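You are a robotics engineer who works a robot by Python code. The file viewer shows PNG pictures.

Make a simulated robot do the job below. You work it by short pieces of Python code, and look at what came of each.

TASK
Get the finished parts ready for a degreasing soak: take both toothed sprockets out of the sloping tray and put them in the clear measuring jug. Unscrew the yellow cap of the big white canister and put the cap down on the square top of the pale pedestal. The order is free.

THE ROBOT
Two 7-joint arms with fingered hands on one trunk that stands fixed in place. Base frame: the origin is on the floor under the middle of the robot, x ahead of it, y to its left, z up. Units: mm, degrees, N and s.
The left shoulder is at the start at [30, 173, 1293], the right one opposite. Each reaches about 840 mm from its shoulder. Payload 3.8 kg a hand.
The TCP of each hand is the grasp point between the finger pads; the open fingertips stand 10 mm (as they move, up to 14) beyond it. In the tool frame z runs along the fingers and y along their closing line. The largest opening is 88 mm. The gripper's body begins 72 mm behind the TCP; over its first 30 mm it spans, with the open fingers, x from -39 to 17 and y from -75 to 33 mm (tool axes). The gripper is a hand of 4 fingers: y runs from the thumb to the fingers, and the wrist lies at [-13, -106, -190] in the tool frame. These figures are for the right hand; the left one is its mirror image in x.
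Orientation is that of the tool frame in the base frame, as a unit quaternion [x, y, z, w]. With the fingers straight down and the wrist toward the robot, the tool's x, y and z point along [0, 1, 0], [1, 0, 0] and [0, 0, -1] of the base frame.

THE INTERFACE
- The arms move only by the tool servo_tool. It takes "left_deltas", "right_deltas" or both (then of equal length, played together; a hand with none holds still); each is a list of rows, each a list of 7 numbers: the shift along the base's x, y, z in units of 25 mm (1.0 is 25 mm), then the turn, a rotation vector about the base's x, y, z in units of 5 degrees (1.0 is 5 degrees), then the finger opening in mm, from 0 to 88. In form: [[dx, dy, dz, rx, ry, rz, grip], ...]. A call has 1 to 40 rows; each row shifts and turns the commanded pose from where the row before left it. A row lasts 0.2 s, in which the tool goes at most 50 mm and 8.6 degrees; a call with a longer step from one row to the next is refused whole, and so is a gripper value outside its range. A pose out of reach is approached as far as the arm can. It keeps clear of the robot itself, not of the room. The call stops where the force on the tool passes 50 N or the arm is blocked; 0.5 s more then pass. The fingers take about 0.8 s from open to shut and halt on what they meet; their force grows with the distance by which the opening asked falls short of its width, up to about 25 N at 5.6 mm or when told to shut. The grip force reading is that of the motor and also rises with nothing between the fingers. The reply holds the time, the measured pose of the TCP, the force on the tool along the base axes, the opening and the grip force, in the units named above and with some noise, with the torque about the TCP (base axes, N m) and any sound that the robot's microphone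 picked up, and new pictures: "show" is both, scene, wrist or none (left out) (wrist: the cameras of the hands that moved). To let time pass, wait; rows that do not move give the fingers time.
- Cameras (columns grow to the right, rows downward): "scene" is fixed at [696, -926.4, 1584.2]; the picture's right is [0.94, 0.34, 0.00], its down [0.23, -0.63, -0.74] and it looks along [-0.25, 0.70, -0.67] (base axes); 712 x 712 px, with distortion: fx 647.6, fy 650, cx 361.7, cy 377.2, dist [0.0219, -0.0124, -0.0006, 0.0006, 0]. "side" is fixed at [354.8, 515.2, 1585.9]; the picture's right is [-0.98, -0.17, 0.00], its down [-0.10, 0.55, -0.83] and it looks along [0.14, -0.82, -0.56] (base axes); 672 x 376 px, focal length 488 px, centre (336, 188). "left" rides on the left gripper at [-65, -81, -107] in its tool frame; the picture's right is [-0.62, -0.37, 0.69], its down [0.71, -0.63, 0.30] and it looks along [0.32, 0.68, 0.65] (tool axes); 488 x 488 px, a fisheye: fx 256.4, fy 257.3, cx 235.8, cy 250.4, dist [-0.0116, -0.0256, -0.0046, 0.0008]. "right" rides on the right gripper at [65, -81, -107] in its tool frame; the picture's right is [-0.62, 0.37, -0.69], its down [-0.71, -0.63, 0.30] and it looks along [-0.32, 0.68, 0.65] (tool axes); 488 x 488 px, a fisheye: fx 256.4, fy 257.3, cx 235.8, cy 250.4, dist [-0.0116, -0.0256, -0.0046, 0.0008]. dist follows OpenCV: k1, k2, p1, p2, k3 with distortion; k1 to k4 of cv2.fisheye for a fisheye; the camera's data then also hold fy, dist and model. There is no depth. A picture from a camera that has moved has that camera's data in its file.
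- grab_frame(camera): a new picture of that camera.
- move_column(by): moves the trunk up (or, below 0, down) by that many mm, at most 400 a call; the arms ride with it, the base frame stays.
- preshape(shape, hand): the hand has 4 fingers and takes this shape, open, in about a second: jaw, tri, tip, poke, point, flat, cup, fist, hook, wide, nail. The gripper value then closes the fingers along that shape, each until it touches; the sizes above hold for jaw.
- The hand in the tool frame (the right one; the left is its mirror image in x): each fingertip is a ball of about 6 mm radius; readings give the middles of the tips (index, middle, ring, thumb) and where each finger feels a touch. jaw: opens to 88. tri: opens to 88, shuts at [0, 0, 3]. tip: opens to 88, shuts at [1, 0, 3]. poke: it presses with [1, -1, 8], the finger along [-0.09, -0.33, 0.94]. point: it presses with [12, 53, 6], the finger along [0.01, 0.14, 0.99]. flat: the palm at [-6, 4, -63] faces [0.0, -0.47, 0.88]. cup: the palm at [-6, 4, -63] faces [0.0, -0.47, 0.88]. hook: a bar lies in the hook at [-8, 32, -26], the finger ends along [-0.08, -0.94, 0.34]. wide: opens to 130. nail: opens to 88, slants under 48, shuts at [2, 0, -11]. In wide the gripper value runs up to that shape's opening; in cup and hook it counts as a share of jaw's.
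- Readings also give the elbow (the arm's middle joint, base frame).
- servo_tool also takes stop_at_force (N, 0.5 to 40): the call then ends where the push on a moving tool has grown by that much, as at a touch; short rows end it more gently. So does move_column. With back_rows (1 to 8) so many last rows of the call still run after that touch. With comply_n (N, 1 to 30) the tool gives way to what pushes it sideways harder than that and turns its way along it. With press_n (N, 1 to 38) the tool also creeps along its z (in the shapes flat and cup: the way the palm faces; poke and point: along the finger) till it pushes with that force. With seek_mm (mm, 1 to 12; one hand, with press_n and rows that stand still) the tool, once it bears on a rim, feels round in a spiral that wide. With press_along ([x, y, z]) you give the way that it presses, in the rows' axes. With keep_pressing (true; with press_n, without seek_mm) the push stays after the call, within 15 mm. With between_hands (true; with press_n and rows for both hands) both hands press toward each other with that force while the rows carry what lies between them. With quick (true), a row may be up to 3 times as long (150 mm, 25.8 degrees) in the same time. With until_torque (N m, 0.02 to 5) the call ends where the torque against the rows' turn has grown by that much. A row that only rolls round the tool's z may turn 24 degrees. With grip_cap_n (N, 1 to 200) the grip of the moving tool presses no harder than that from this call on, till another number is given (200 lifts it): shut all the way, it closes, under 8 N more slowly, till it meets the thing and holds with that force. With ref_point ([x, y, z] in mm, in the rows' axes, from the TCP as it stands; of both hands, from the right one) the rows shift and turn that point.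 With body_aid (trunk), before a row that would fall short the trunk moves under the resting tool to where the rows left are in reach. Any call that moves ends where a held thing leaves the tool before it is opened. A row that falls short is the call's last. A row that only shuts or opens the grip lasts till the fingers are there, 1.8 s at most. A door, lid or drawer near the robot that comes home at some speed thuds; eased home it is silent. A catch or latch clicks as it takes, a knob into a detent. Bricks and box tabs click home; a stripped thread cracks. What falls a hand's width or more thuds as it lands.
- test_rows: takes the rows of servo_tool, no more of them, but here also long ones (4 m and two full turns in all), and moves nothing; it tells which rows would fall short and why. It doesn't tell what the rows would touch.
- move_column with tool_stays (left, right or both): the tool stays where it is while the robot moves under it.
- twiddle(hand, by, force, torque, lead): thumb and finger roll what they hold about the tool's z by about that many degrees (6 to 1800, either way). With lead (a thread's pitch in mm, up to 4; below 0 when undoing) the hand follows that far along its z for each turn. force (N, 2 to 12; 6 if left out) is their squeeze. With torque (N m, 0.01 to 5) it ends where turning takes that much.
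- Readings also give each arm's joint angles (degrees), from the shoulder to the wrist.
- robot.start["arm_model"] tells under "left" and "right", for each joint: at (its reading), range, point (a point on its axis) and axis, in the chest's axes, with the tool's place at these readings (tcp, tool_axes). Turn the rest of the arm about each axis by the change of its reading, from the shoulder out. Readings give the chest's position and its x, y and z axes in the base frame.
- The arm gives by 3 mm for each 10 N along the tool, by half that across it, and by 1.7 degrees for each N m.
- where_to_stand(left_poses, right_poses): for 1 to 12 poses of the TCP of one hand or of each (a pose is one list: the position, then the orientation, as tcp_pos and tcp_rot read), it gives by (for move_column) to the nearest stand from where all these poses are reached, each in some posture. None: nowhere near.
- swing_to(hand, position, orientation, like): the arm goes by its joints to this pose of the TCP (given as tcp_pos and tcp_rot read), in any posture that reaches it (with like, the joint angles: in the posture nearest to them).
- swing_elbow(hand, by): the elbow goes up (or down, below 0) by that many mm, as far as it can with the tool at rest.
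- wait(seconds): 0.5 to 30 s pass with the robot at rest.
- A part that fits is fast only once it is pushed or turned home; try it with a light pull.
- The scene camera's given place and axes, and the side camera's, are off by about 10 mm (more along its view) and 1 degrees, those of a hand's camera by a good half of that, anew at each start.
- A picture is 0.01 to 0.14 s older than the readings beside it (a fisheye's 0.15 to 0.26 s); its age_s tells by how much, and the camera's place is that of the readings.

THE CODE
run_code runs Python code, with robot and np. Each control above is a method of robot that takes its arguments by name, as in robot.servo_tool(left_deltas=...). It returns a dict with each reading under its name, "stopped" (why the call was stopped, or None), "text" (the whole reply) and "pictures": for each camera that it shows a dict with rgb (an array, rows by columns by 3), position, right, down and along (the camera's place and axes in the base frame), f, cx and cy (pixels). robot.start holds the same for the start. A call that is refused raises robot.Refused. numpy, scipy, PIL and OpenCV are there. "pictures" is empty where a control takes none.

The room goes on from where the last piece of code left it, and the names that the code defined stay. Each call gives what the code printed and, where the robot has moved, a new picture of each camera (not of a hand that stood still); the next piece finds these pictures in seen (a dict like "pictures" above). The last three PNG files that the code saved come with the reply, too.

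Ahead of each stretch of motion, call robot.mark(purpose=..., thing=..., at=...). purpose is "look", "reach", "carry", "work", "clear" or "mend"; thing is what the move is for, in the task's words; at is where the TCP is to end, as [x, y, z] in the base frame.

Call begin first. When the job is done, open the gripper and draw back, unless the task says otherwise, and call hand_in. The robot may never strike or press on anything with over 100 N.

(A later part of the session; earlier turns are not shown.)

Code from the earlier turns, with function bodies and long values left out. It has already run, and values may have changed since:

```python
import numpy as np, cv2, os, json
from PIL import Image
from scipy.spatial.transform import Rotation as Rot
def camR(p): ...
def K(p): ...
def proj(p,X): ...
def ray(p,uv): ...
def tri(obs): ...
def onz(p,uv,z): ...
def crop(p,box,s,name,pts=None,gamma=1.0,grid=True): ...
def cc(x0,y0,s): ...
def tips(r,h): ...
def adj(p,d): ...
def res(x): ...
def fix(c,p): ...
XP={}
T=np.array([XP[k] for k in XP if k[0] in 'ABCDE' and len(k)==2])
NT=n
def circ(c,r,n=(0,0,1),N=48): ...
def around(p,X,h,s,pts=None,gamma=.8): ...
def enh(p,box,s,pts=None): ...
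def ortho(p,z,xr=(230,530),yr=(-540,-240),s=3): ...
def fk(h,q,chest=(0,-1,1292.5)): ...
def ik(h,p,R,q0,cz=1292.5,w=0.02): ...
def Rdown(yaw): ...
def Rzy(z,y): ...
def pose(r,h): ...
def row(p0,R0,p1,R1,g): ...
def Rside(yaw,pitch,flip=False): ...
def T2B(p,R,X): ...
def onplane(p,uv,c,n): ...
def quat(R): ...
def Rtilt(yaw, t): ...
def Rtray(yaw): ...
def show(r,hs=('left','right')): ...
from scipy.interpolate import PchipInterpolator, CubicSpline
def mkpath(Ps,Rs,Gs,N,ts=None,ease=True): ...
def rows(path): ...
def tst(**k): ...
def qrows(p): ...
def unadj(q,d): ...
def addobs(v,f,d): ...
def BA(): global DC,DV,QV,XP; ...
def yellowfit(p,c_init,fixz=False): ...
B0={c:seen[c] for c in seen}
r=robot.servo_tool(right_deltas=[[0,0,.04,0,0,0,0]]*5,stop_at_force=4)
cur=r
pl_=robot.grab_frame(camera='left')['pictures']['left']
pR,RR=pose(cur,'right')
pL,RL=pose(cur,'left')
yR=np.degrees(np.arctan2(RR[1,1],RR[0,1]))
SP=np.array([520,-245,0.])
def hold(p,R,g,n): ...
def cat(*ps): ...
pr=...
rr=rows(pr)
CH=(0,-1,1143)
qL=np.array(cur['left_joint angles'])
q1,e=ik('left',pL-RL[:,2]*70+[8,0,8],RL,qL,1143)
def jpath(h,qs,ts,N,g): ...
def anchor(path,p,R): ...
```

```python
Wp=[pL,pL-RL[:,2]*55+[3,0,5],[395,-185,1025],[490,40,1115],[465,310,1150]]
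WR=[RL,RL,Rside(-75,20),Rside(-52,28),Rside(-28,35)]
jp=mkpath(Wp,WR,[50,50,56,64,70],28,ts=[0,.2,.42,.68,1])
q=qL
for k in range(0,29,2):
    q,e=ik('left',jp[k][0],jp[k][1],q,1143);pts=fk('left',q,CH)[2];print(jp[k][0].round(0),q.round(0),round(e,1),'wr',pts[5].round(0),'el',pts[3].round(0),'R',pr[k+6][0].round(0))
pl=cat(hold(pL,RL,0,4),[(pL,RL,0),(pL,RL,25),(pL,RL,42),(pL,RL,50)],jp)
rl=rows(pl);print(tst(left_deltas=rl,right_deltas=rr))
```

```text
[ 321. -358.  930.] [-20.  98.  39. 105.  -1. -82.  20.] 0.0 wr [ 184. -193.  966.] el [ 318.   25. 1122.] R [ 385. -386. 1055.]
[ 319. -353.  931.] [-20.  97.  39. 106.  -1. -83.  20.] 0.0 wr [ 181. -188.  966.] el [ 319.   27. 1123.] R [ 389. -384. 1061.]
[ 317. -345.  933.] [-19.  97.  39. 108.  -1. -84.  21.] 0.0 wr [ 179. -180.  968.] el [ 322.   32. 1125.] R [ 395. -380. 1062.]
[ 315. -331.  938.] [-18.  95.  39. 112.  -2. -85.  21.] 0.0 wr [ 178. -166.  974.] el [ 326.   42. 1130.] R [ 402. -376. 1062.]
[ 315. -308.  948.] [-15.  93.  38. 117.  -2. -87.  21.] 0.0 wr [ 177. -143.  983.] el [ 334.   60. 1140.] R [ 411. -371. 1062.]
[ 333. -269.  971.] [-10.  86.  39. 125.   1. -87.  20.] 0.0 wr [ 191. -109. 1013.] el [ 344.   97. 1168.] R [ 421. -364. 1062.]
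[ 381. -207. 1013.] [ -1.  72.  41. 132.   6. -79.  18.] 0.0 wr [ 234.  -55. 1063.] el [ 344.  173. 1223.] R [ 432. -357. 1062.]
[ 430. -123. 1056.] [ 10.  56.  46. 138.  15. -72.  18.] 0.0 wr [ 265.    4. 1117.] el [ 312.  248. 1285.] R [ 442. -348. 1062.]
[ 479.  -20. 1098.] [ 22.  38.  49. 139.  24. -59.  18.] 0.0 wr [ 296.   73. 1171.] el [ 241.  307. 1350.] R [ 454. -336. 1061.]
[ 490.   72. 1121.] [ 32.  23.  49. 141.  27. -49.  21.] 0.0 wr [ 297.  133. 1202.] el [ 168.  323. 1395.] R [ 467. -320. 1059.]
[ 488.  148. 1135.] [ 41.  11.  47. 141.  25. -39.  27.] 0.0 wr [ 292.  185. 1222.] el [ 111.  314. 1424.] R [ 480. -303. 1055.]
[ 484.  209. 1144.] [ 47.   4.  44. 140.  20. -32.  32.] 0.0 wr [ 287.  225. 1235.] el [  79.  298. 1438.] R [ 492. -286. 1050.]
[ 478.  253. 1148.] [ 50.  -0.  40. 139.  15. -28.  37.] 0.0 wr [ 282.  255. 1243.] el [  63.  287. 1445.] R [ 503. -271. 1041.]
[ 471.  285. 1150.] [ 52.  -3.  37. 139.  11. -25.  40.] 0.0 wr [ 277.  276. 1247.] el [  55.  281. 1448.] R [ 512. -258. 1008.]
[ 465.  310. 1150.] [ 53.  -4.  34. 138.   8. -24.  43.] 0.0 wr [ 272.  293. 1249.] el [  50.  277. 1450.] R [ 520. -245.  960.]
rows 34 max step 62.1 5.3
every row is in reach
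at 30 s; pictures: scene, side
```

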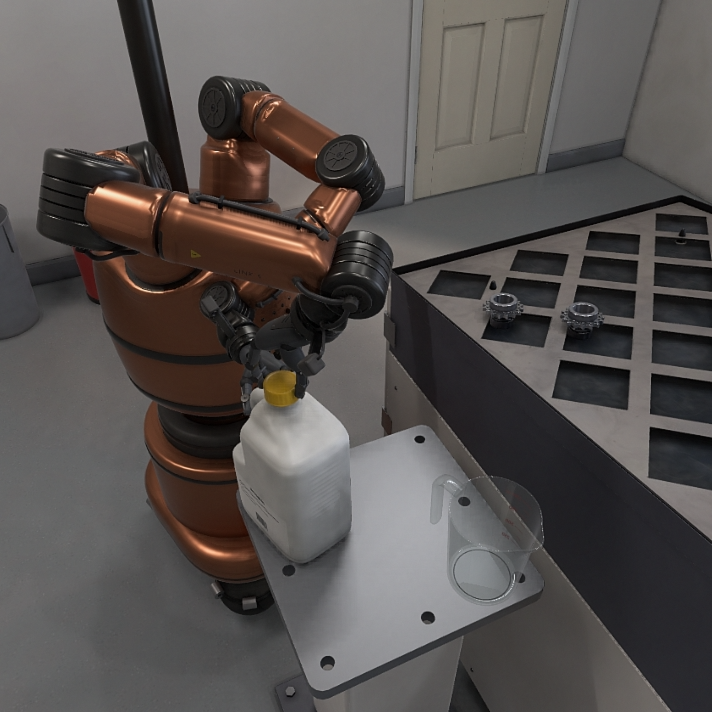

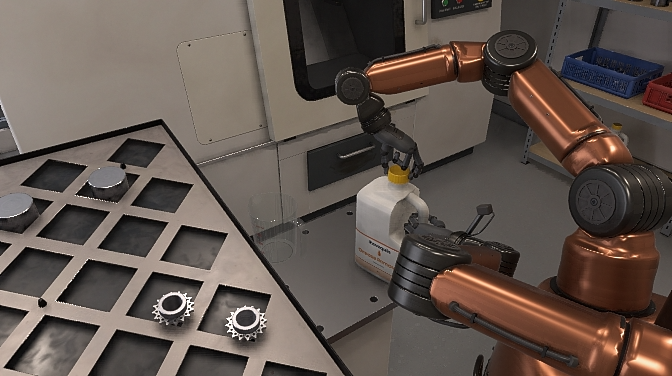

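```python
pr=cat(mkpath([pR,pR+[0,0,24]],[RR,RR],[0,0],4),
       mkpath([pR+[0,0,24],[392,-382,1062],[440,-350,1062],[500,-275,1045],SP+[0,0,940]],[RR,Rdown(140),Rdown(70),Rdown(5),Rdown(-25)],[0]*5,32,ts=[0,.16,.5,.81,1],ease=False))
jp=mkpath(Wp,WR,[50,50,56,64,70],30,ts=[0,.2,.42,.68,1],ease=False)
pl=cat(hold(pL,RL,0,4),[(pL,RL,0),(pL,RL,25),(pL,RL,42),(pL,RL,50)],jp)
rl,rr=rows(pl),rows(pr);t=tst(left_deltas=rl,right_deltas=rr);print(t)
if t.startswith('every'):
    robot.mark(purpose='carry',thing='yellow cap (to the pedestal top)',at=[520,-245,763])
    r=robot.servo_tool(left_deltas=rl,right_deltas=rr);print(r['text']);cur=r
```

```text
rows 36 max step 36.5 3.1
rows 36 max step 23.8 6.6
every row is in reach
time: 37.2
left_tcp_pos: [462.9, 312.8, 1147.8]
left_tcp_rot: [0.213, 0.86, -0.114, 0.449]
left_ft_force: [1.5, -0.1, 0.3]
left_moment: [0.02, 0.0, 0.02]
left_grip_width: 70.8
left_finger_force: 0.0
left_shape: jaw
left_fingertips: [[-6.3, 40.2, 3.2], [8.8, 40.5, 2.8], [23.4, 41.7, 0.4], [-0.2, -42.4, 2.7]]
left_joint angles: [58.8, -4.4, 39.0, 138.1, 4.9, -23.7, 46.0]
left_elbow: [51.5, 276.0, 1446.2]
right_tcp_pos: [515.6, -243.1, 940.9]
right_tcp_rot: [0.843, 0.538, 0.002, -0.002]
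right_ft_force: [-0.1, 0.0, -0.1]
right_moment: [-0.03, 0.0, -0.01]
right_grip_width: 34.0
right_finger_force: 24.8
right_shape: tri
right_fingertips: [[7.5, 24.8, 2.7], [-5.3, 26.9, 2.7], [-21.2, -3.3, -54.2], [-1.1, -26.9, 1.7]]
right_touch: [[7.1, 23.3, 3.1], [-5.7, 22.9, 2.3], -, [-1.1, -22.7, 1.7]]
right_joint angles: [-35.4, 48.7, -53.3, 116.8, -18.0, -8.2, 44.0]
right_elbow: [257.1, -123.4, 1366.1]
left joints allow a turn about the tool's z of: [230.0, -10.0]
right joints allow a turn about the tool's z of: [180.0, -40.0]
trunk travel left (down, up): [-150.0, 440.0]
chest position: [1.1, -0.8, 1142.9]
chest axes: [[1.0, -0.0001, -0.0002], [0.0001, 1.0, 0.0003], [0.0002, -0.0003, 1.0]]
at 37 s; pictures: scene, right, left, side
```

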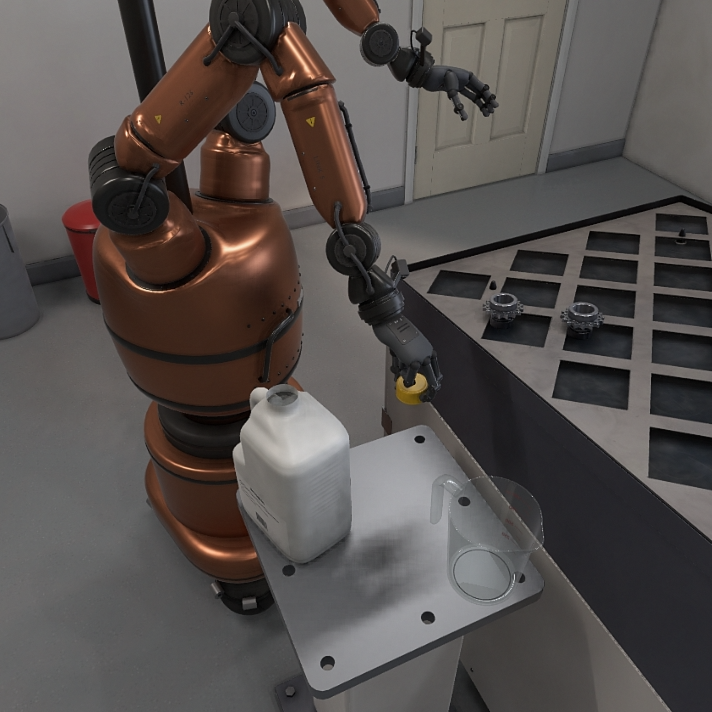

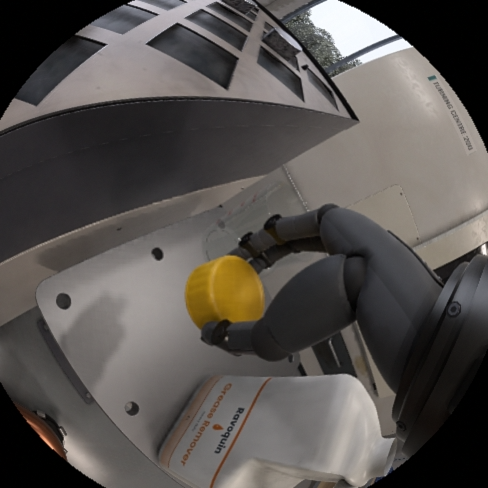

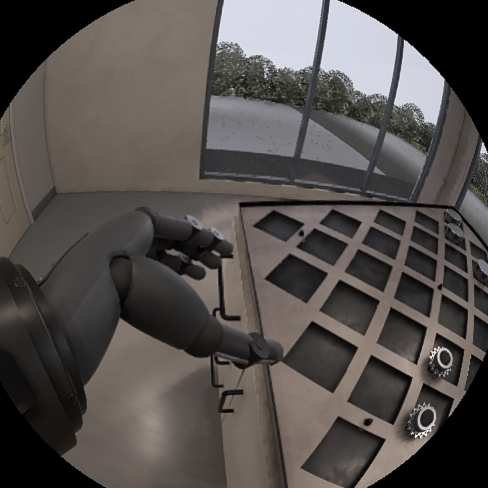

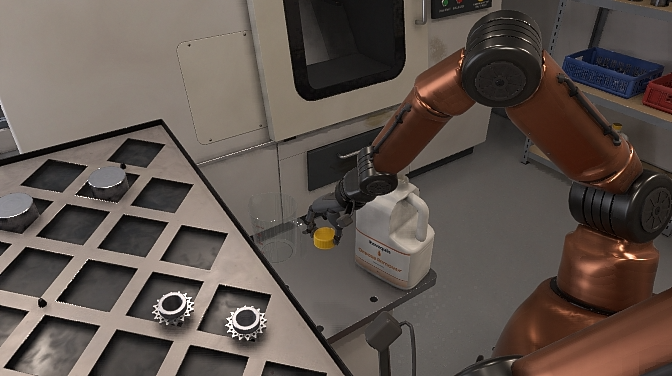

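```python
pR,RR=pose(cur,'right')
rr=rows(mkpath([pR,[519,-245,777]],[RR,RR],[0,0],7));t=tst(right_deltas=rr);print(t)
if t.startswith('every'):
    r=robot.servo_tool(right_deltas=rr);show(r,['right'])
    if not r['stopped']:
        r=robot.servo_tool(right_deltas=[[0,0,-.1,0,0,0,0]]*2+[[0,0,-.05,0,0,0,0]]*10,stop_at_force=2.5);print(r['text'])
    cur=r
```

```text
rows 7 max step 37.0 0.0
every row is in reach
t 39.7 stopped None
right [ 520.1 -244.2  778.6] yaw -24.7 z [ 0.002  0.008 -1.   ] F [0.3, -0.5, 0.1] M [-0.02, 0.0, 0.0] w 34.0 ff 24.8 q [-24.1, 76.7, -48.4, 106.3, -11.1, -24.4, 51.2]
right_touch [[7.2, 23.3, 3.5], [-6.0, 23.3, 3.2], None, [0.6, -23.2, 3.1]]
chest position [-0.7, 0.5, 1142.3]
time: 42.1
left_tcp_pos: [462.8, 312.8, 1147.5]
left_tcp_rot: [0.212, 0.861, -0.114, 0.449]
left_ft_force: [0.0, -0.1, -0.7]
left_moment: [-0.02, -0.02, 0.0]
left_grip_width: 70.8
left_finger_force: 0.1
left_shape: jaw
left_fingertips: [[-6.3, 40.2, 3.2], [8.8, 40.5, 2.8], [23.4, 41.7, 0.4], [-0.2, -42.4, 2.7]]
left_joint angles: [58.8, -4.2, 39.1, 138.1, 5.1, -23.9, 45.7]
left_elbow: [51.5, 276.0, 1446.2]
right_tcp_pos: [522.6, -247.2, 766.0]
right_tcp_rot: [0.842, 0.539, 0.003, -0.002]
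right_ft_force: [0.7, 0.4, 0.6]
right_moment: [-0.05, -0.02, 0.0]
right_grip_width: 34.0
right_finger_force: 25.4
right_shape: tri
right_fingertips: [[7.5, 24.8, 2.7], [-6.0, 26.3, 2.8], [-21.2, -3.3, -54.2], [1.3, -25.5, 2.5]]
right_touch: [[6.9, 23.0, 2.8], [-5.3, 23.5, 3.5], -, [0.6, -23.1, 2.3]]
right_joint angles: [-22.9, 78.5, -48.0, 104.7, -10.4, -24.8, 51.0]
right_elbow: [337.6, -92.6, 1221.6]
right joints allow a turn about the tool's z of: [140.0, -160.0]
trunk travel left (down, up): [-150.0, 440.0]
chest position: [-0.9, 0.7, 1142.2]
chest axes: [[1.0, 0.0, -0.0001], [0.0, 1.0, -0.0001], [0.0001, 0.0001, 1.0]]
stopped in row 10 (right hand): the force on the tool changed by as much as was asked; the commanded pose now lies on the row's line, as far along as the tool got
at 42 s; pictures: scene, right, side
```

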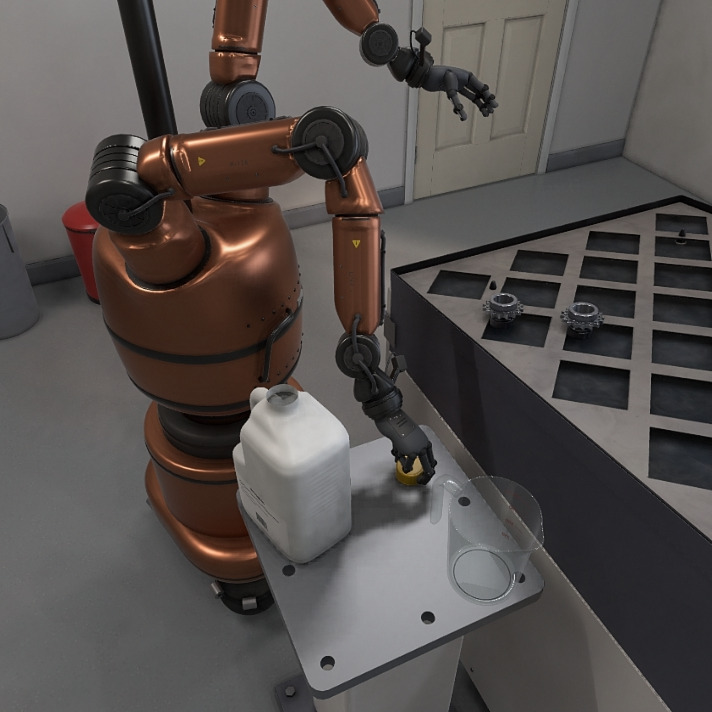

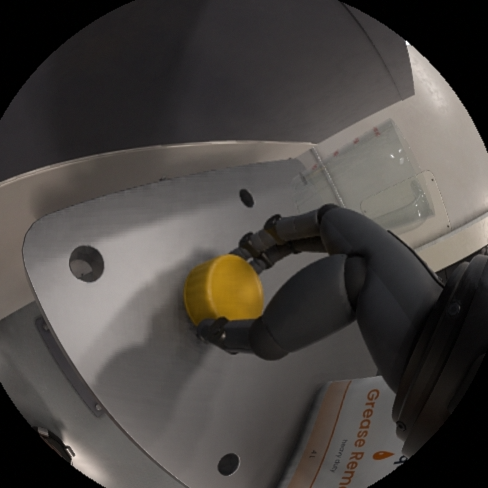

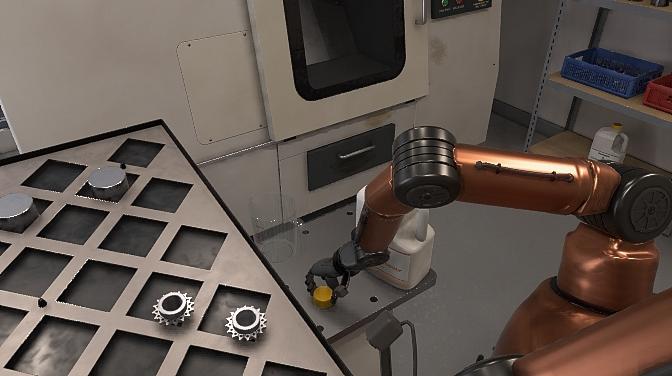

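```python
pR,RR=pose(cur,'right')
S1=XP['S1'].copy();S2=XP['S2'].copy()
RS1=Rtray(-5)
pr=cat([(pR,RR,0),(pR,RR,42),(pR,RR,54),(pR,RR,62)],
   mkpath([pR,pR+[0,0,60],[522,-235,960],[560,-110,1035],S1+NT*38],[RR,RR,Rdown(-22),Rtray(-12),RS1],[62]*5,22,ts=[0,.18,.48,.76,1]))
rr=rows(pr);t=tst(right_deltas=rr);print(t)
if t.startswith('every'):
    robot.mark(purpose='clear',thing='yellow cap',at=[522,-240,900])
    r=robot.servo_tool(right_deltas=rr[:3]);show(r,['right'])
    robot.mark(purpose='reach',thing='nearer toothed sprocket',at=[float(v) for v in S1-NT*2])
    r=robot.servo_tool(right_deltas=rr[3:]);print(r['text']);cur=r
```

```text
rows 25 max step 44.0 3.2
every row is in reach
t 43.8 stopped None
right [ 522.6 -247.3  765.8] yaw -24.7 z [ 0.002  0.008 -1.   ] F [0.2, -0.1, 1.3] M [-0.01, 0.02, 0.02] w 61.3 ff 0.1 q [-22.9, 78.5, -48.0, 104.7, -10.4, -24.8, 51.0]
chest position [-0.7, 0.6, 1142.2]
time: 48.6
left_tcp_pos: [462.8, 313.1, 1147.6]
left_tcp_rot: [0.212, 0.861, -0.115, 0.449]
left_ft_force: [-0.1, -0.2, 0.3]
left_moment: [0.02, -0.03, 0.02]
left_grip_width: 70.8
left_finger_force: 0.0
left_shape: jaw
left_fingertips: [[-6.3, 40.2, 3.2], [8.8, 40.5, 2.8], [23.4, 41.7, 0.4], [-0.2, -42.4, 2.7]]
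left_joint angles: [58.8, -4.4, 39.0, 138.1, 5.1, -23.7, 45.9]
left_elbow: [50.4, 277.2, 1446.7]
right_tcp_pos: [596.3, 8.4, 995.0]
right_tcp_rot: [0.736, 0.673, 0.001, 0.064]
right_ft_force: [-0.4, 0.3, -0.2]
right_moment: [0.0, 0.01, -0.03]
right_grip_width: 61.1
right_finger_force: 0.0
right_shape: tri
right_fingertips: [[7.4, 37.4, 3.1], [-6.6, 36.6, 3.5], [-21.0, -6.3, -46.6], [0.1, -38.0, 2.0]]
right_joint angles: [-53.6, 61.9, -46.4, 91.1, -20.2, 12.2, 51.0]
right_elbow: [229.3, -10.6, 1342.7]
right joints allow a turn about the tool's z of: [80.0, -120.0]
trunk travel left (down, up): [-150.0, 440.0]
chest position: [-1.0, 1.7, 1142.4]
chest axes: [[1.0, 0.0, -0.0001], [0.0, 1.0, -0.0003], [0.0001, 0.0003, 1.0]]
at 49 s; pictures: scene, right, side
```

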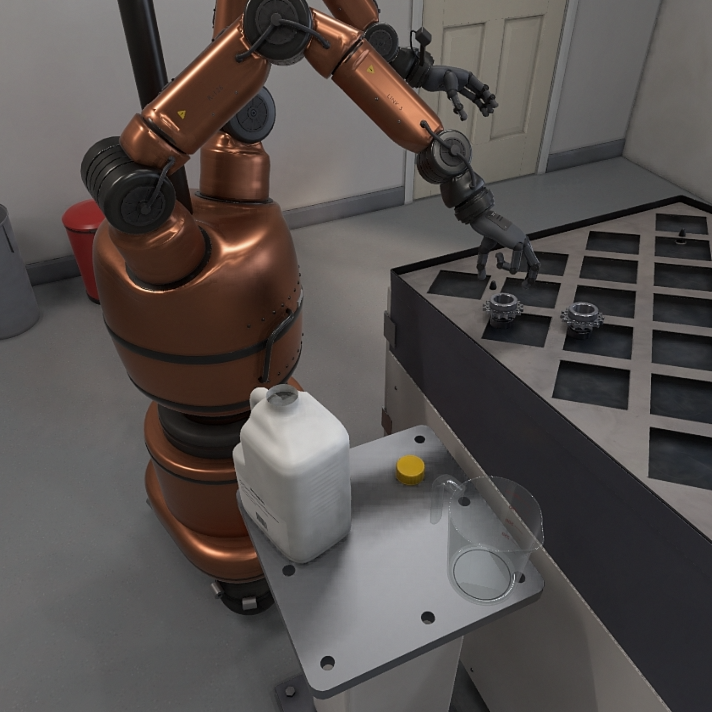

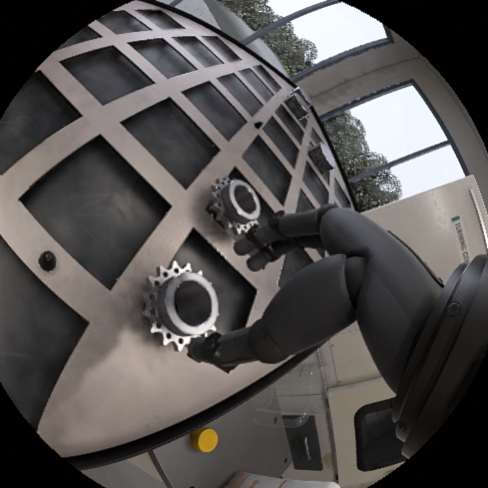

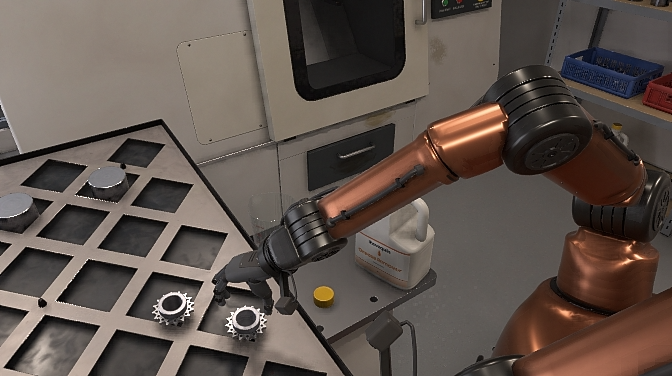

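```python
R3raw=seen['right'];pr_=fix('right',R3raw)
pts=np.vstack([circ(S1,22.5,NT,36),circ(S1-NT*12,22.5,NT,36),circ(S1-NT*12,34,NT,36),T,tips(cur,'right'),circ(S2,22.5,NT,24)])
crop(pr_,(130,160,280,370),6,'a.png',proj(pr_,pts),gamma=.8)
crop(pr_,(130,160,280,370),6,'b.png',None,gamma=.7)
ps=fix('scene',seen['scene']);pd=fix('side',seen['side'])
TR=tips(cur,'right')
Image.fromarray(np.hstack([crop(ps,(455,215,555,335),7,None,proj(ps,np.vstack([TR,circ(S1,22.5,NT,24)])),gamma=.6),crop(pd,(195,230,305,350),7,None,proj(pd,np.vstack([TR,circ(S1,22.5,NT,24)])),gamma=.6)])).save('c.png')
```

```text
at 49 s; pictures: a.png, b.png, c.png
```

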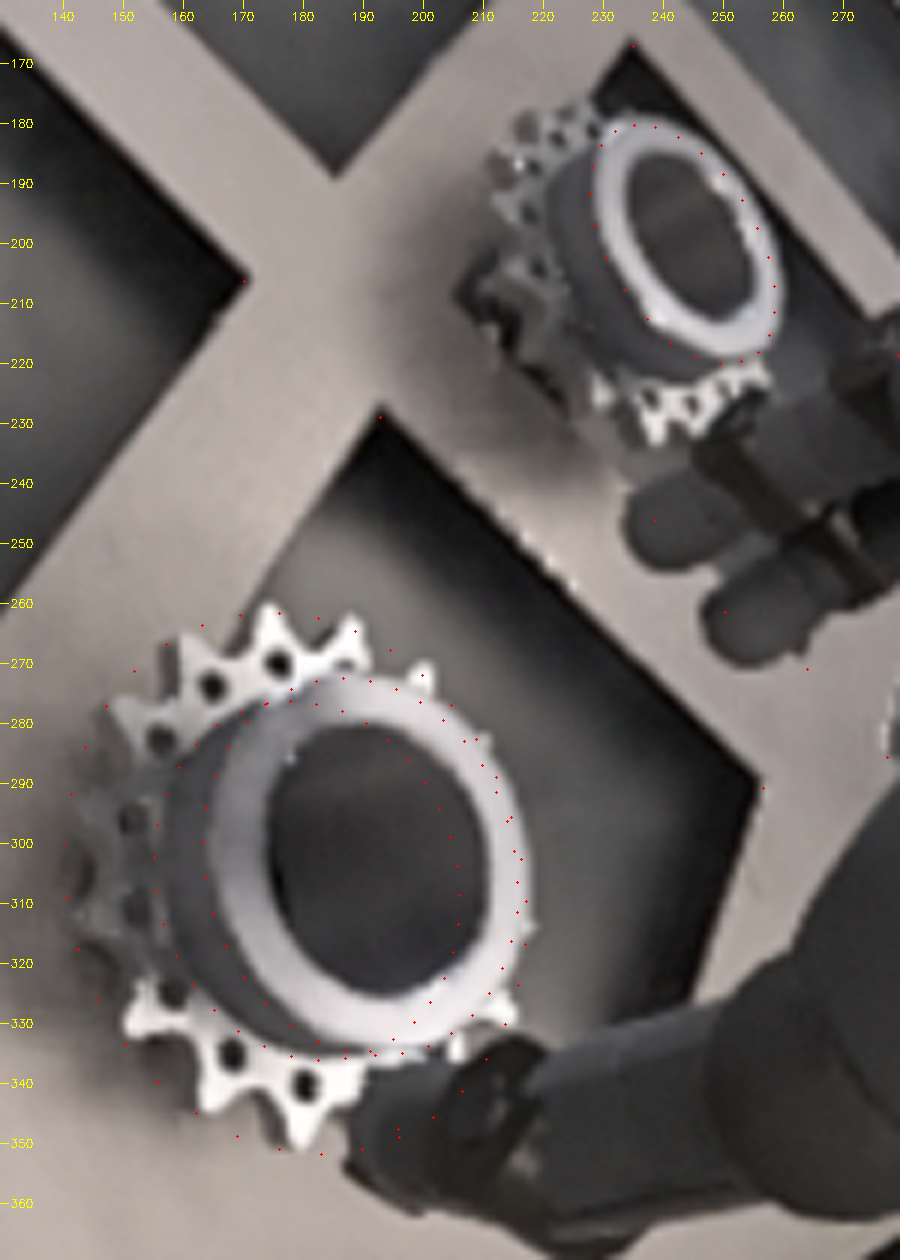

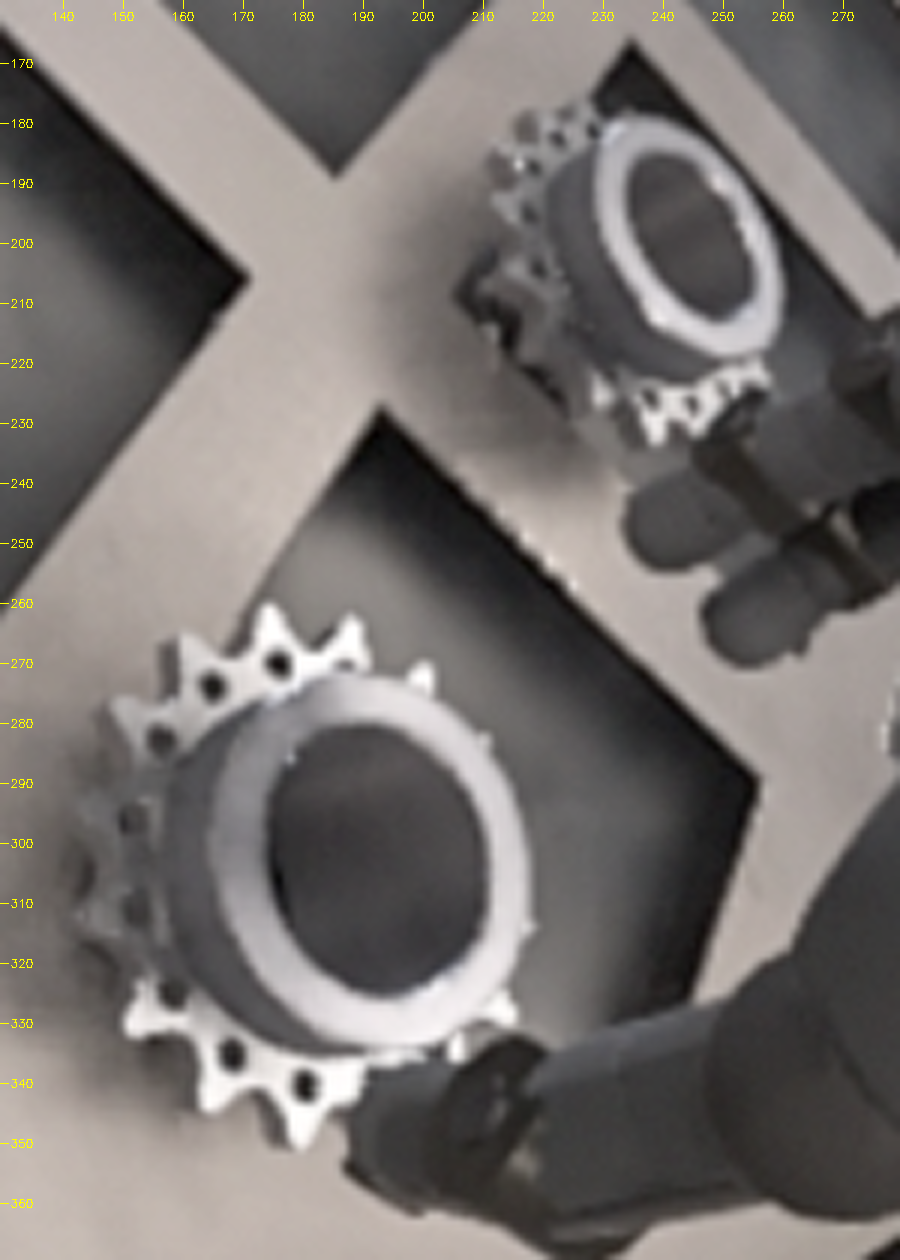

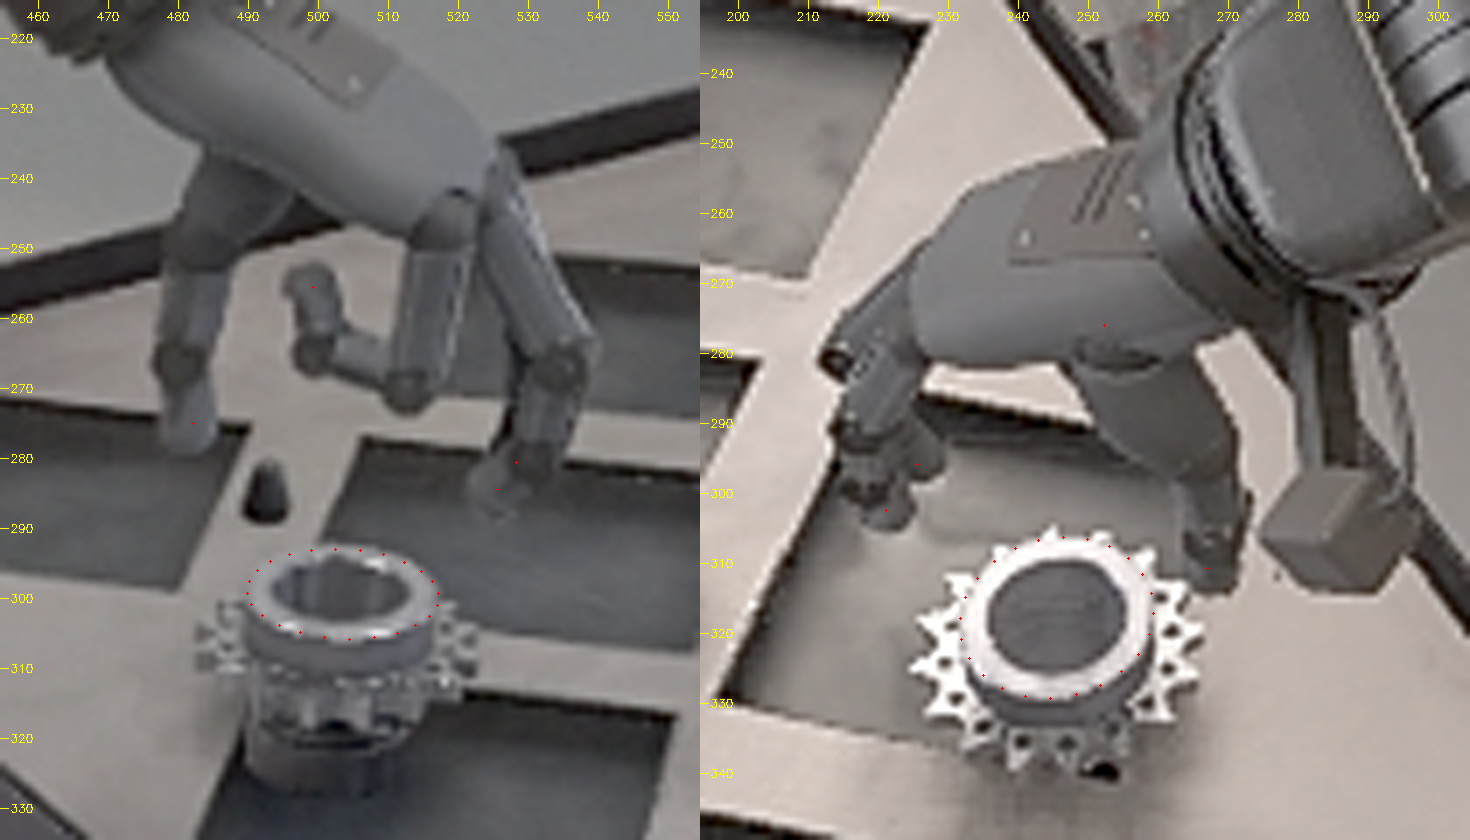

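```python
def grasp(S,Rg):
    global cur
    p,R=pose(cur,'right');Gp=S-NT*2.3
    rr=rows(mkpath([p,Gp+NT*12,Gp],[R,Rg,Rg],[61,57,55],6,ts=[0,.55,1]))
    r=robot.servo_tool(right_deltas=rr);show(r,['right']);cur=r
    p,R=pose(r,'right');e=R.T@(Gp-p);print('err tool',e.round(1))
    if r['stopped'] or np.linalg.norm(r['right_ft_force'])>6 or np.linalg.norm(e)>4: return
    d=(Gp-p)/25*.8
    r=robot.servo_tool(right_deltas=[[float(v) for v in d]+[0,0,0,50],[0]*6+[44],[0]*6+[0]]);print(r['text']);cur=r
grasp(S1+[.3,-.3,0],RS1)
```

```text
rows 6 max step 12.2 0.2
t 49.9 stopped None
right [602.4   1.5 951.2] yaw -4.4 z [ 0.086 -0.084 -0.993] F [0.0, 0.1, 0.3] M [-0.02, 0.01, 0.02] w 55.4 ff 0.0 q [-50.8, 67.0, -46.0, 90.3, -19.2, 7.3, 51.9]
chest position [-0.9, 1.4, 1142.4]
err tool [ 1.1 -0.8 -2.6]
time: 51.4
left_tcp_pos: [462.9, 312.9, 1147.5]
left_tcp_rot: [0.212, 0.86, -0.114, 0.449]
left_ft_force: [0.1, 0.6, 0.5]
left_mean force: [0.17, -0.15, -0.17]
left_moment: [0.04, -0.01, 0.02]
left_grip_width: 70.8
left_finger_force: 0.0
left_shape: jaw
left_fingertips: [[-6.3, 40.2, 3.2], [8.8, 40.5, 2.8], [23.4, 41.7, 0.4], [-0.2, -42.4, 2.7]]
left_joint angles: [58.8, -4.4, 39.0, 138.1, 5.1, -23.7, 45.9]
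left_elbow: [52.0, 277.4, 1449.0]
right_tcp_pos: [600.5, 4.2, 953.2]
right_tcp_rot: [0.733, 0.677, 0.002, 0.06]
right_ft_force: [0.7, -0.1, 0.3]
right_mean force: [-0.04, 0.24, 0.1]
right_moment: [-0.04, -0.02, -0.03]
right_grip_width: 34.7
right_finger_force: 25.3
right_shape: tri
right_fingertips: [[8.3, 25.8, 3.2], [-7.6, 26.2, 3.2], [-20.8, -6.5, -49.6], [0.5, -24.9, 2.0]]
right_touch: [[7.3, 23.3, 2.6], [-7.3, 22.2, 3.2], -, [-0.1, -22.0, 2.8]]
right_joint angles: [-51.1, 66.8, -46.1, 90.6, -19.2, 7.4, 51.9]
right_elbow: [241.0, -0.9, 1317.3]
right joints allow a turn about the tool's z of: [80.0, -120.0]
trunk travel left (down, up): [-150.0, 440.0]
chest position: [-0.9, 1.5, 1142.4]
chest axes: [[1.0, 0.0, -0.0002], [0.0, 1.0, -0.0002], [0.0002, 0.0002, 1.0]]
at 51 s; pictures: scene, right, side
```

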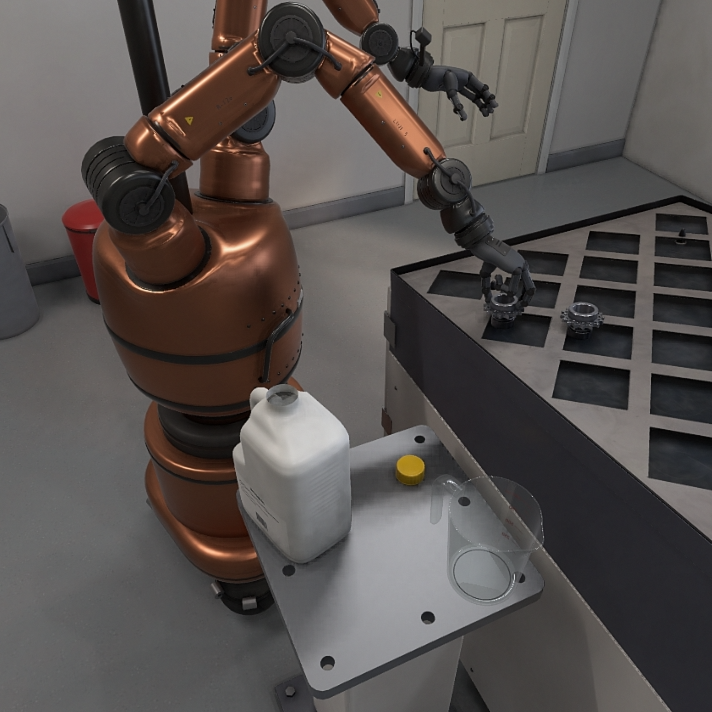

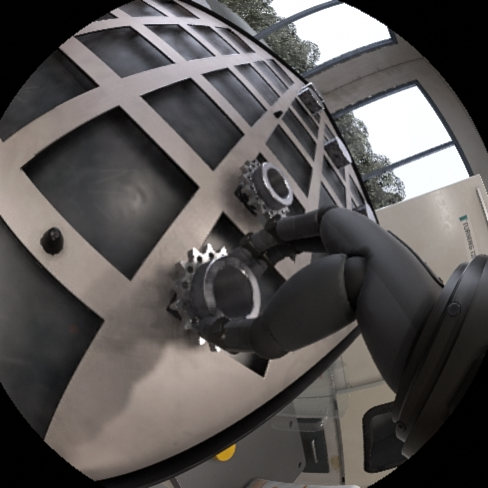

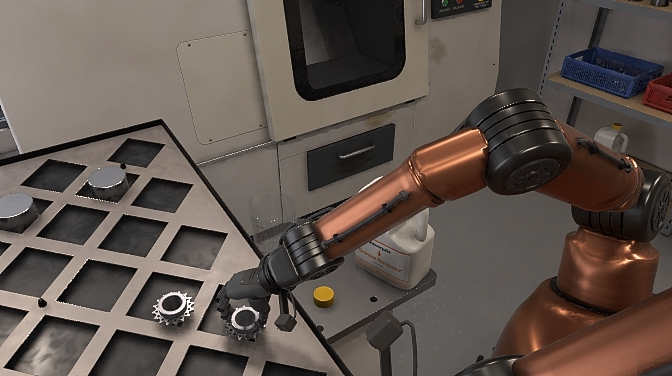

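```python
ps=fix('scene',seen['scene']);pd=fix('side',seen['side']);p,R=pose(cur,'right')
grid=np.array([[-7,y,z] for y in range(-80,61,10) for z in range(-120,41,10)],float)
a=crop(ps,(445,215,555,335),8,None,proj(ps,T2B(p,R,grid)),gamma=.55)
for y in range(-80,61,20):
    u=proj(ps,T2B(p,R,[-7,y,40]))[0];cv2.putText(a,str(y),(int((u[0]-445+.5)*8)-10,int((u[1]-215+.5)*8)+16),0,.45,(0,255,0),1)
for z in range(-120,41,20):
    u=proj(ps,T2B(p,R,[-7,60,z]))[0];cv2.putText(a,str(z),(int((u[0]-445+.5)*8)+6,int((u[1]-215+.5)*8)+4),0,.45,(0,255,0),1)
Image.fromarray(a).save('a.png')
crop(pd,(200,240,310,350),8,'b.png',gamma=.55)
pB=fix('left',B0['left']);pc,Rc=np.array([380.7,-387.6,1015.3]),Rot.from_quat([0.906,-0.423,-0.001,0.002]).as_matrix()
f=cc(240,90,4)
for nm,u,x in(('mid PIP',(558,250),-15),('mid DIP',(447,340),-13),('ring PIP',(385,130),-35),('thumb IP',(150,115),-6)):
    X=onplane(pB,f(*u),pc+Rc[:,0]*x,Rc[:,0]);print(nm,(Rc.T@(X-pc)).round(0))
```

```text
mid PIP [-15.  45. -29.]
mid DIP [-13.  36.  -6.]
ring PIP [-35.  17. -29.]
thumb IP [ -6. -33. -15.]
at 51 s; pictures: a.png, b.png
```

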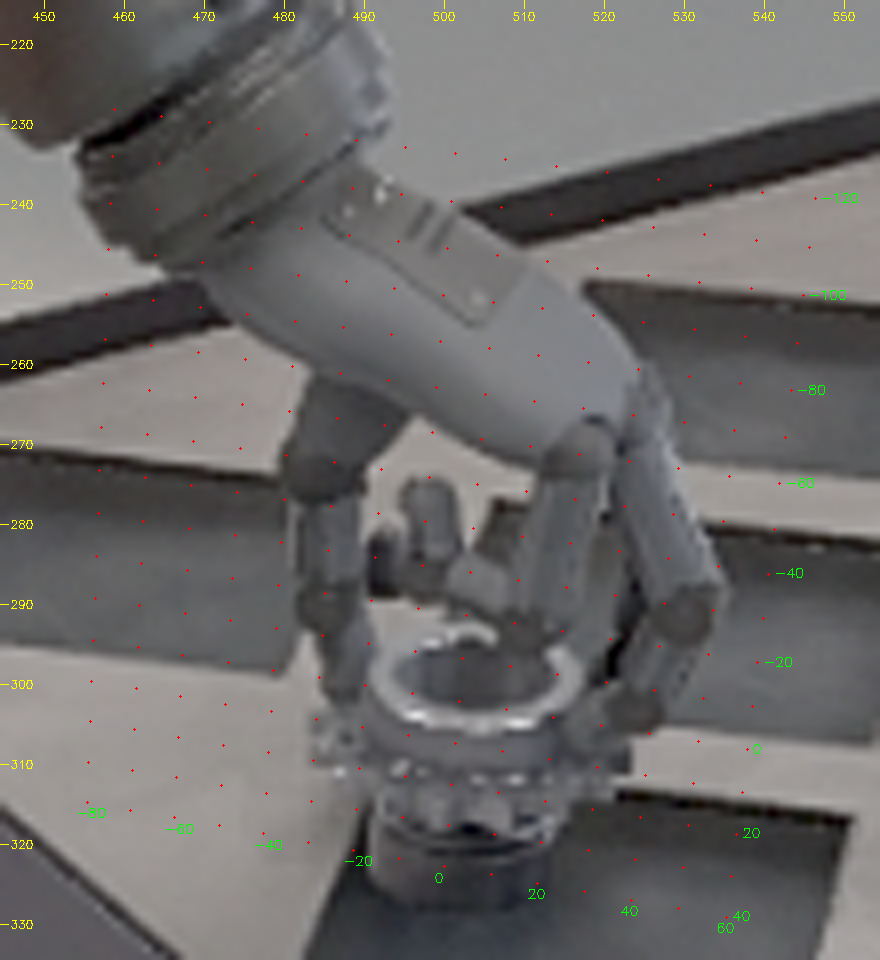

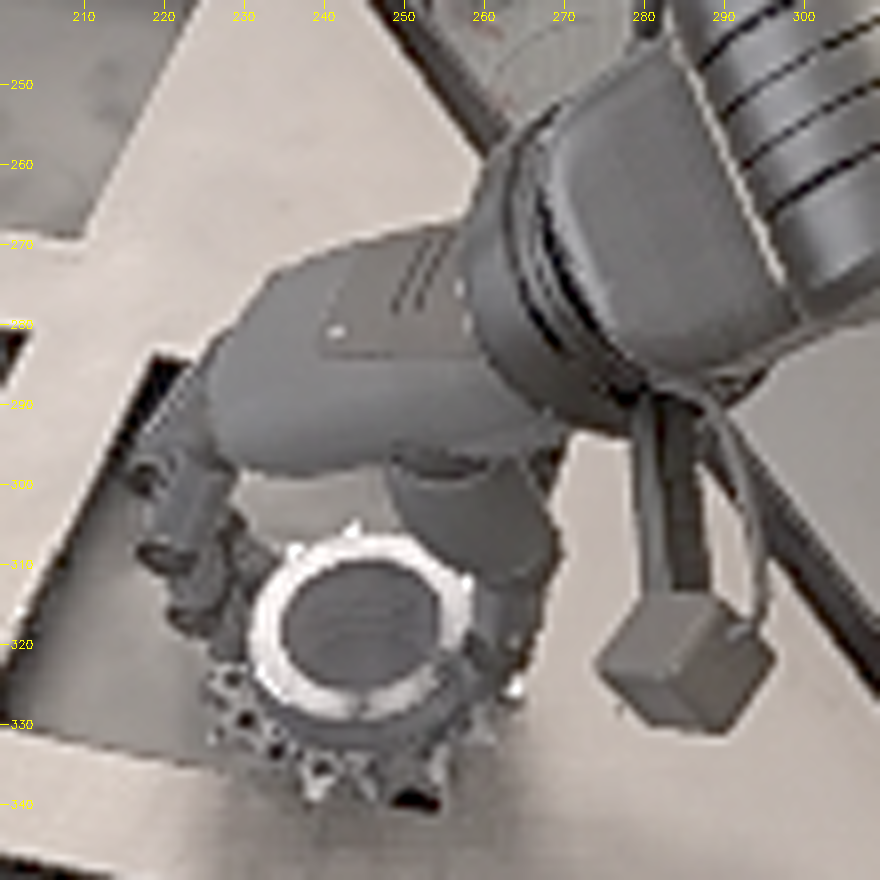

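```python
JB=XP['jugb'].copy();JC=np.array([JB[0]-.4,JB[1]-.6,0])
RJ=Rtilt(-15,4)
p,R=pose(cur,'right')
over=JC+[0,0,958]-RJ[:,1]*[4,4,0]
pr=mkpath([p,p+NT*30,[607,-25,1022],[650,-230,1020],over+[-4,15,22],over],[R,R,R,Rtilt(-12,0),RJ,RJ],[0]*6,22,ts=[0,.17,.33,.62,.87,1])
rr=rows(pr);t=tst(right_deltas=rr+[[0,0,-5.5,0,0,0,0]]);print(t)
for a in pr[::2]: print(a[0].round(0),end=' ')
if t.startswith('every'):
    robot.mark(purpose='carry',thing='first toothed sprocket (into the measuring jug)',at=[671,-386,822])
    r=robot.servo_tool(right_deltas=rr);print(r['text']);cur=r
```

```text
rows 22 max step 61.0 2.5
every row is in reach
[600.   4. 953.] [599.   6. 959.] [598.   7. 968.] [598.   7. 985.] [ 604.  -14. 1018.] [ 620.  -78. 1022.] [ 644. -196. 1021.] [ 658. -290. 1011.] [ 665. -356.  989.] [ 669. -377.  974.] [ 671. -384.  965.] [ 672. -386.  958.] Traceback (most recent call last):
  File "code41", line 11, in <module>
    r=robot.servo_tool(right_deltas=rr);print(r['text']);cur=r
Refused: row 11 steps farther than a row can; nothing moved
at 51 s; pictures: scene, side
```

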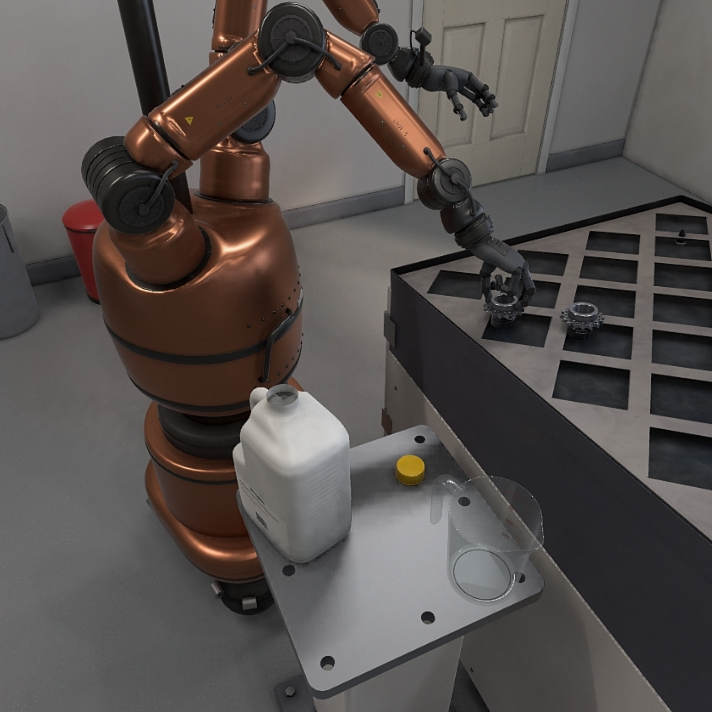

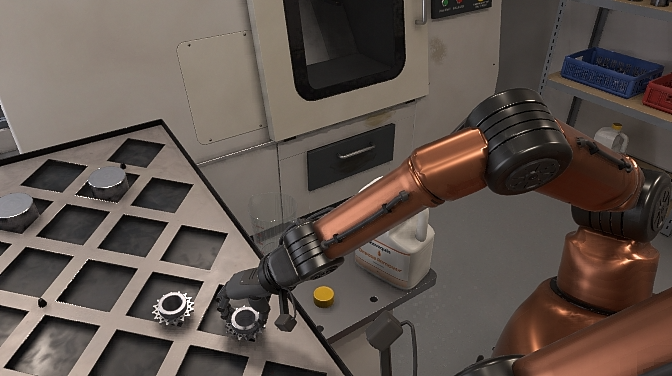

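```python
pr=mkpath([p,p+NT*30,[607,-25,1022],[650,-230,1020],over+[-4,15,22],over],[R,R,R,Rtilt(-12,0),RJ,RJ],[0]*6,24,ts=[0,.14,.28,.6,.89,1],ease=False)
rr=rows(pr);t=tst(right_deltas=rr);print(t)
if t.startswith('every'):
    r=robot.servo_tool(right_deltas=rr);print(r['text']);cur=r
```

```text
rows 24 max step 32.0 1.3
every row is in reach
time: 56.8
left_tcp_pos: [463.2, 312.6, 1147.5]
left_tcp_rot: [0.212, 0.861, -0.115, 0.447]
left_ft_force: [0.3, 0.0, -0.8]
left_moment: [0.0, 0.01, 0.0]
left_grip_width: 70.8
left_finger_force: 0.2
left_shape: jaw
left_fingertips: [[-6.3, 40.2, 3.2], [8.8, 40.5, 2.8], [23.4, 41.7, 0.4], [-0.2, -42.4, 2.7]]
left_joint angles: [58.8, -4.4, 39.0, 138.1, 5.1, -23.7, 45.9]
left_elbow: [52.0, 277.4, 1449.0]
right_tcp_pos: [674.1, -387.5, 959.6]
right_tcp_rot: [0.792, 0.609, -0.021, -0.024]
right_ft_force: [-0.1, -0.4, -2.2]
right_moment: [0.01, 0.01, 0.01]
right_grip_width: 33.9
right_finger_force: 25.0
right_shape: tri
right_fingertips: [[8.3, 25.8, 3.2], [-7.6, 26.2, 3.2], [-20.8, -3.9, -55.6], [0.8, -24.3, 2.9]]
right_touch: [[7.0, 22.9, 3.6], [-7.1, 22.8, 3.8], -, [-0.2, -20.5, 3.4]]
right_joint angles: [14.5, 56.5, -9.1, 53.7, -13.6, 30.6, 1.3]
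right_elbow: [309.6, -298.7, 1254.4]
right joints allow a turn about the tool's z of: [50.0, -30.0]
trunk travel left (down, up): [-150.0, 440.0]
chest position: [-0.7, 1.2, 1142.4]
chest axes: [[1.0, 0.0, -0.0005], [0.0, 1.0, 0.0001], [0.0005, -0.0001, 1.0]]
at 57 s; pictures: scene, right, side
```

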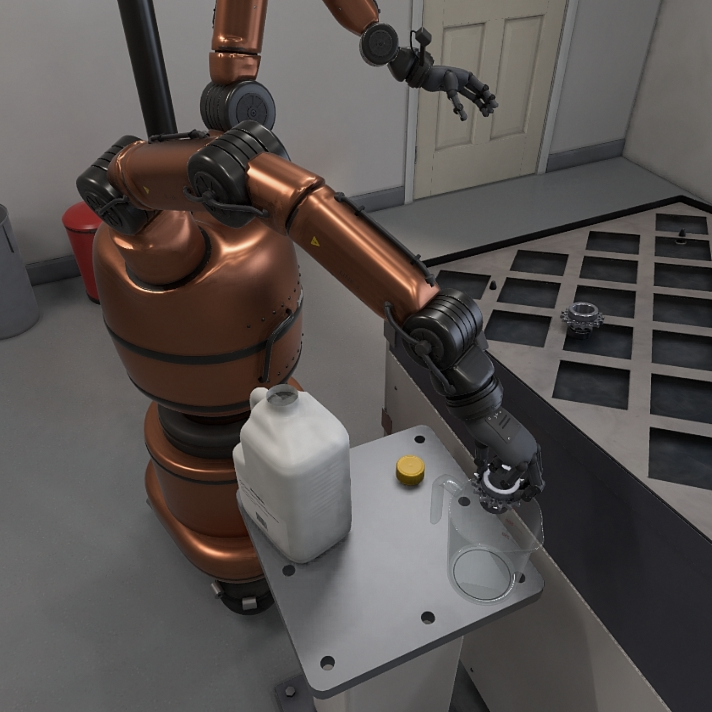

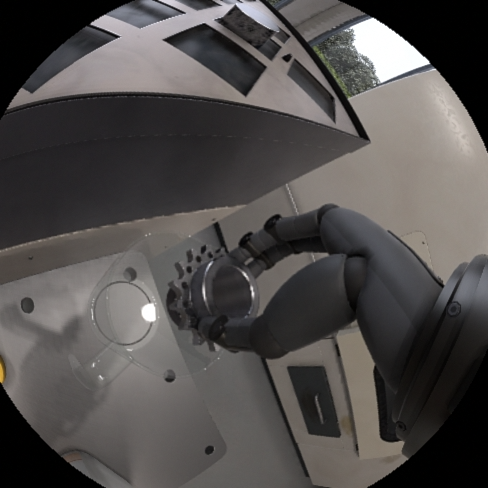

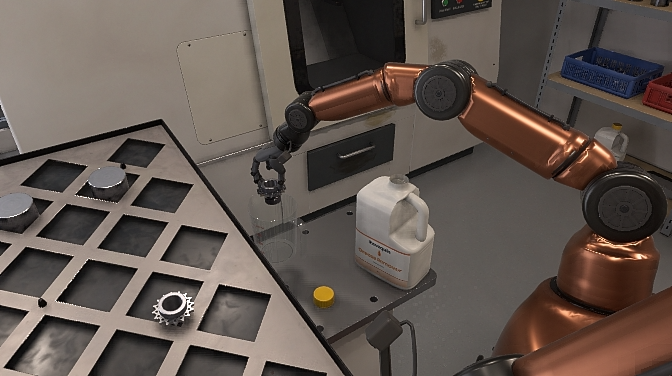

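```python
p,R=pose(cur,'right')
ps=fix('scene',seen['scene']);pd=fix('side',seen['side']);pr_=fix('right',seen['right'])
J=np.vstack([circ(JC+[0,0,897],58.4,N=60),circ(JC+[0,0,751],41,N=36),circ(JC+[0,0,757],47.5,N=36),np.array([XP[k] for k in('H2','H3','H4','H5')])])
H=T2B(p,R,np.vstack([circ([0,1,-2],22.5,N=24),circ([0,1,40],22,N=24),[[-8,45,-29],[0,-33,-15]]]))
Image.fromarray(enh(pr_,(50,200,270,410),5,np.vstack([J,H]))).save('a.png')
Image.fromarray(np.hstack([enh(ps,(420,420,560,615),5,np.vstack([J,H])),enh(pd,(235,135,315,274),7,np.vstack([J,H])).tolist()+[[[0,0,0]]*560]*2]).astype(np.uint8)).save('b.png')
```

```text
at 57 s; pictures: a.png, b.png
```

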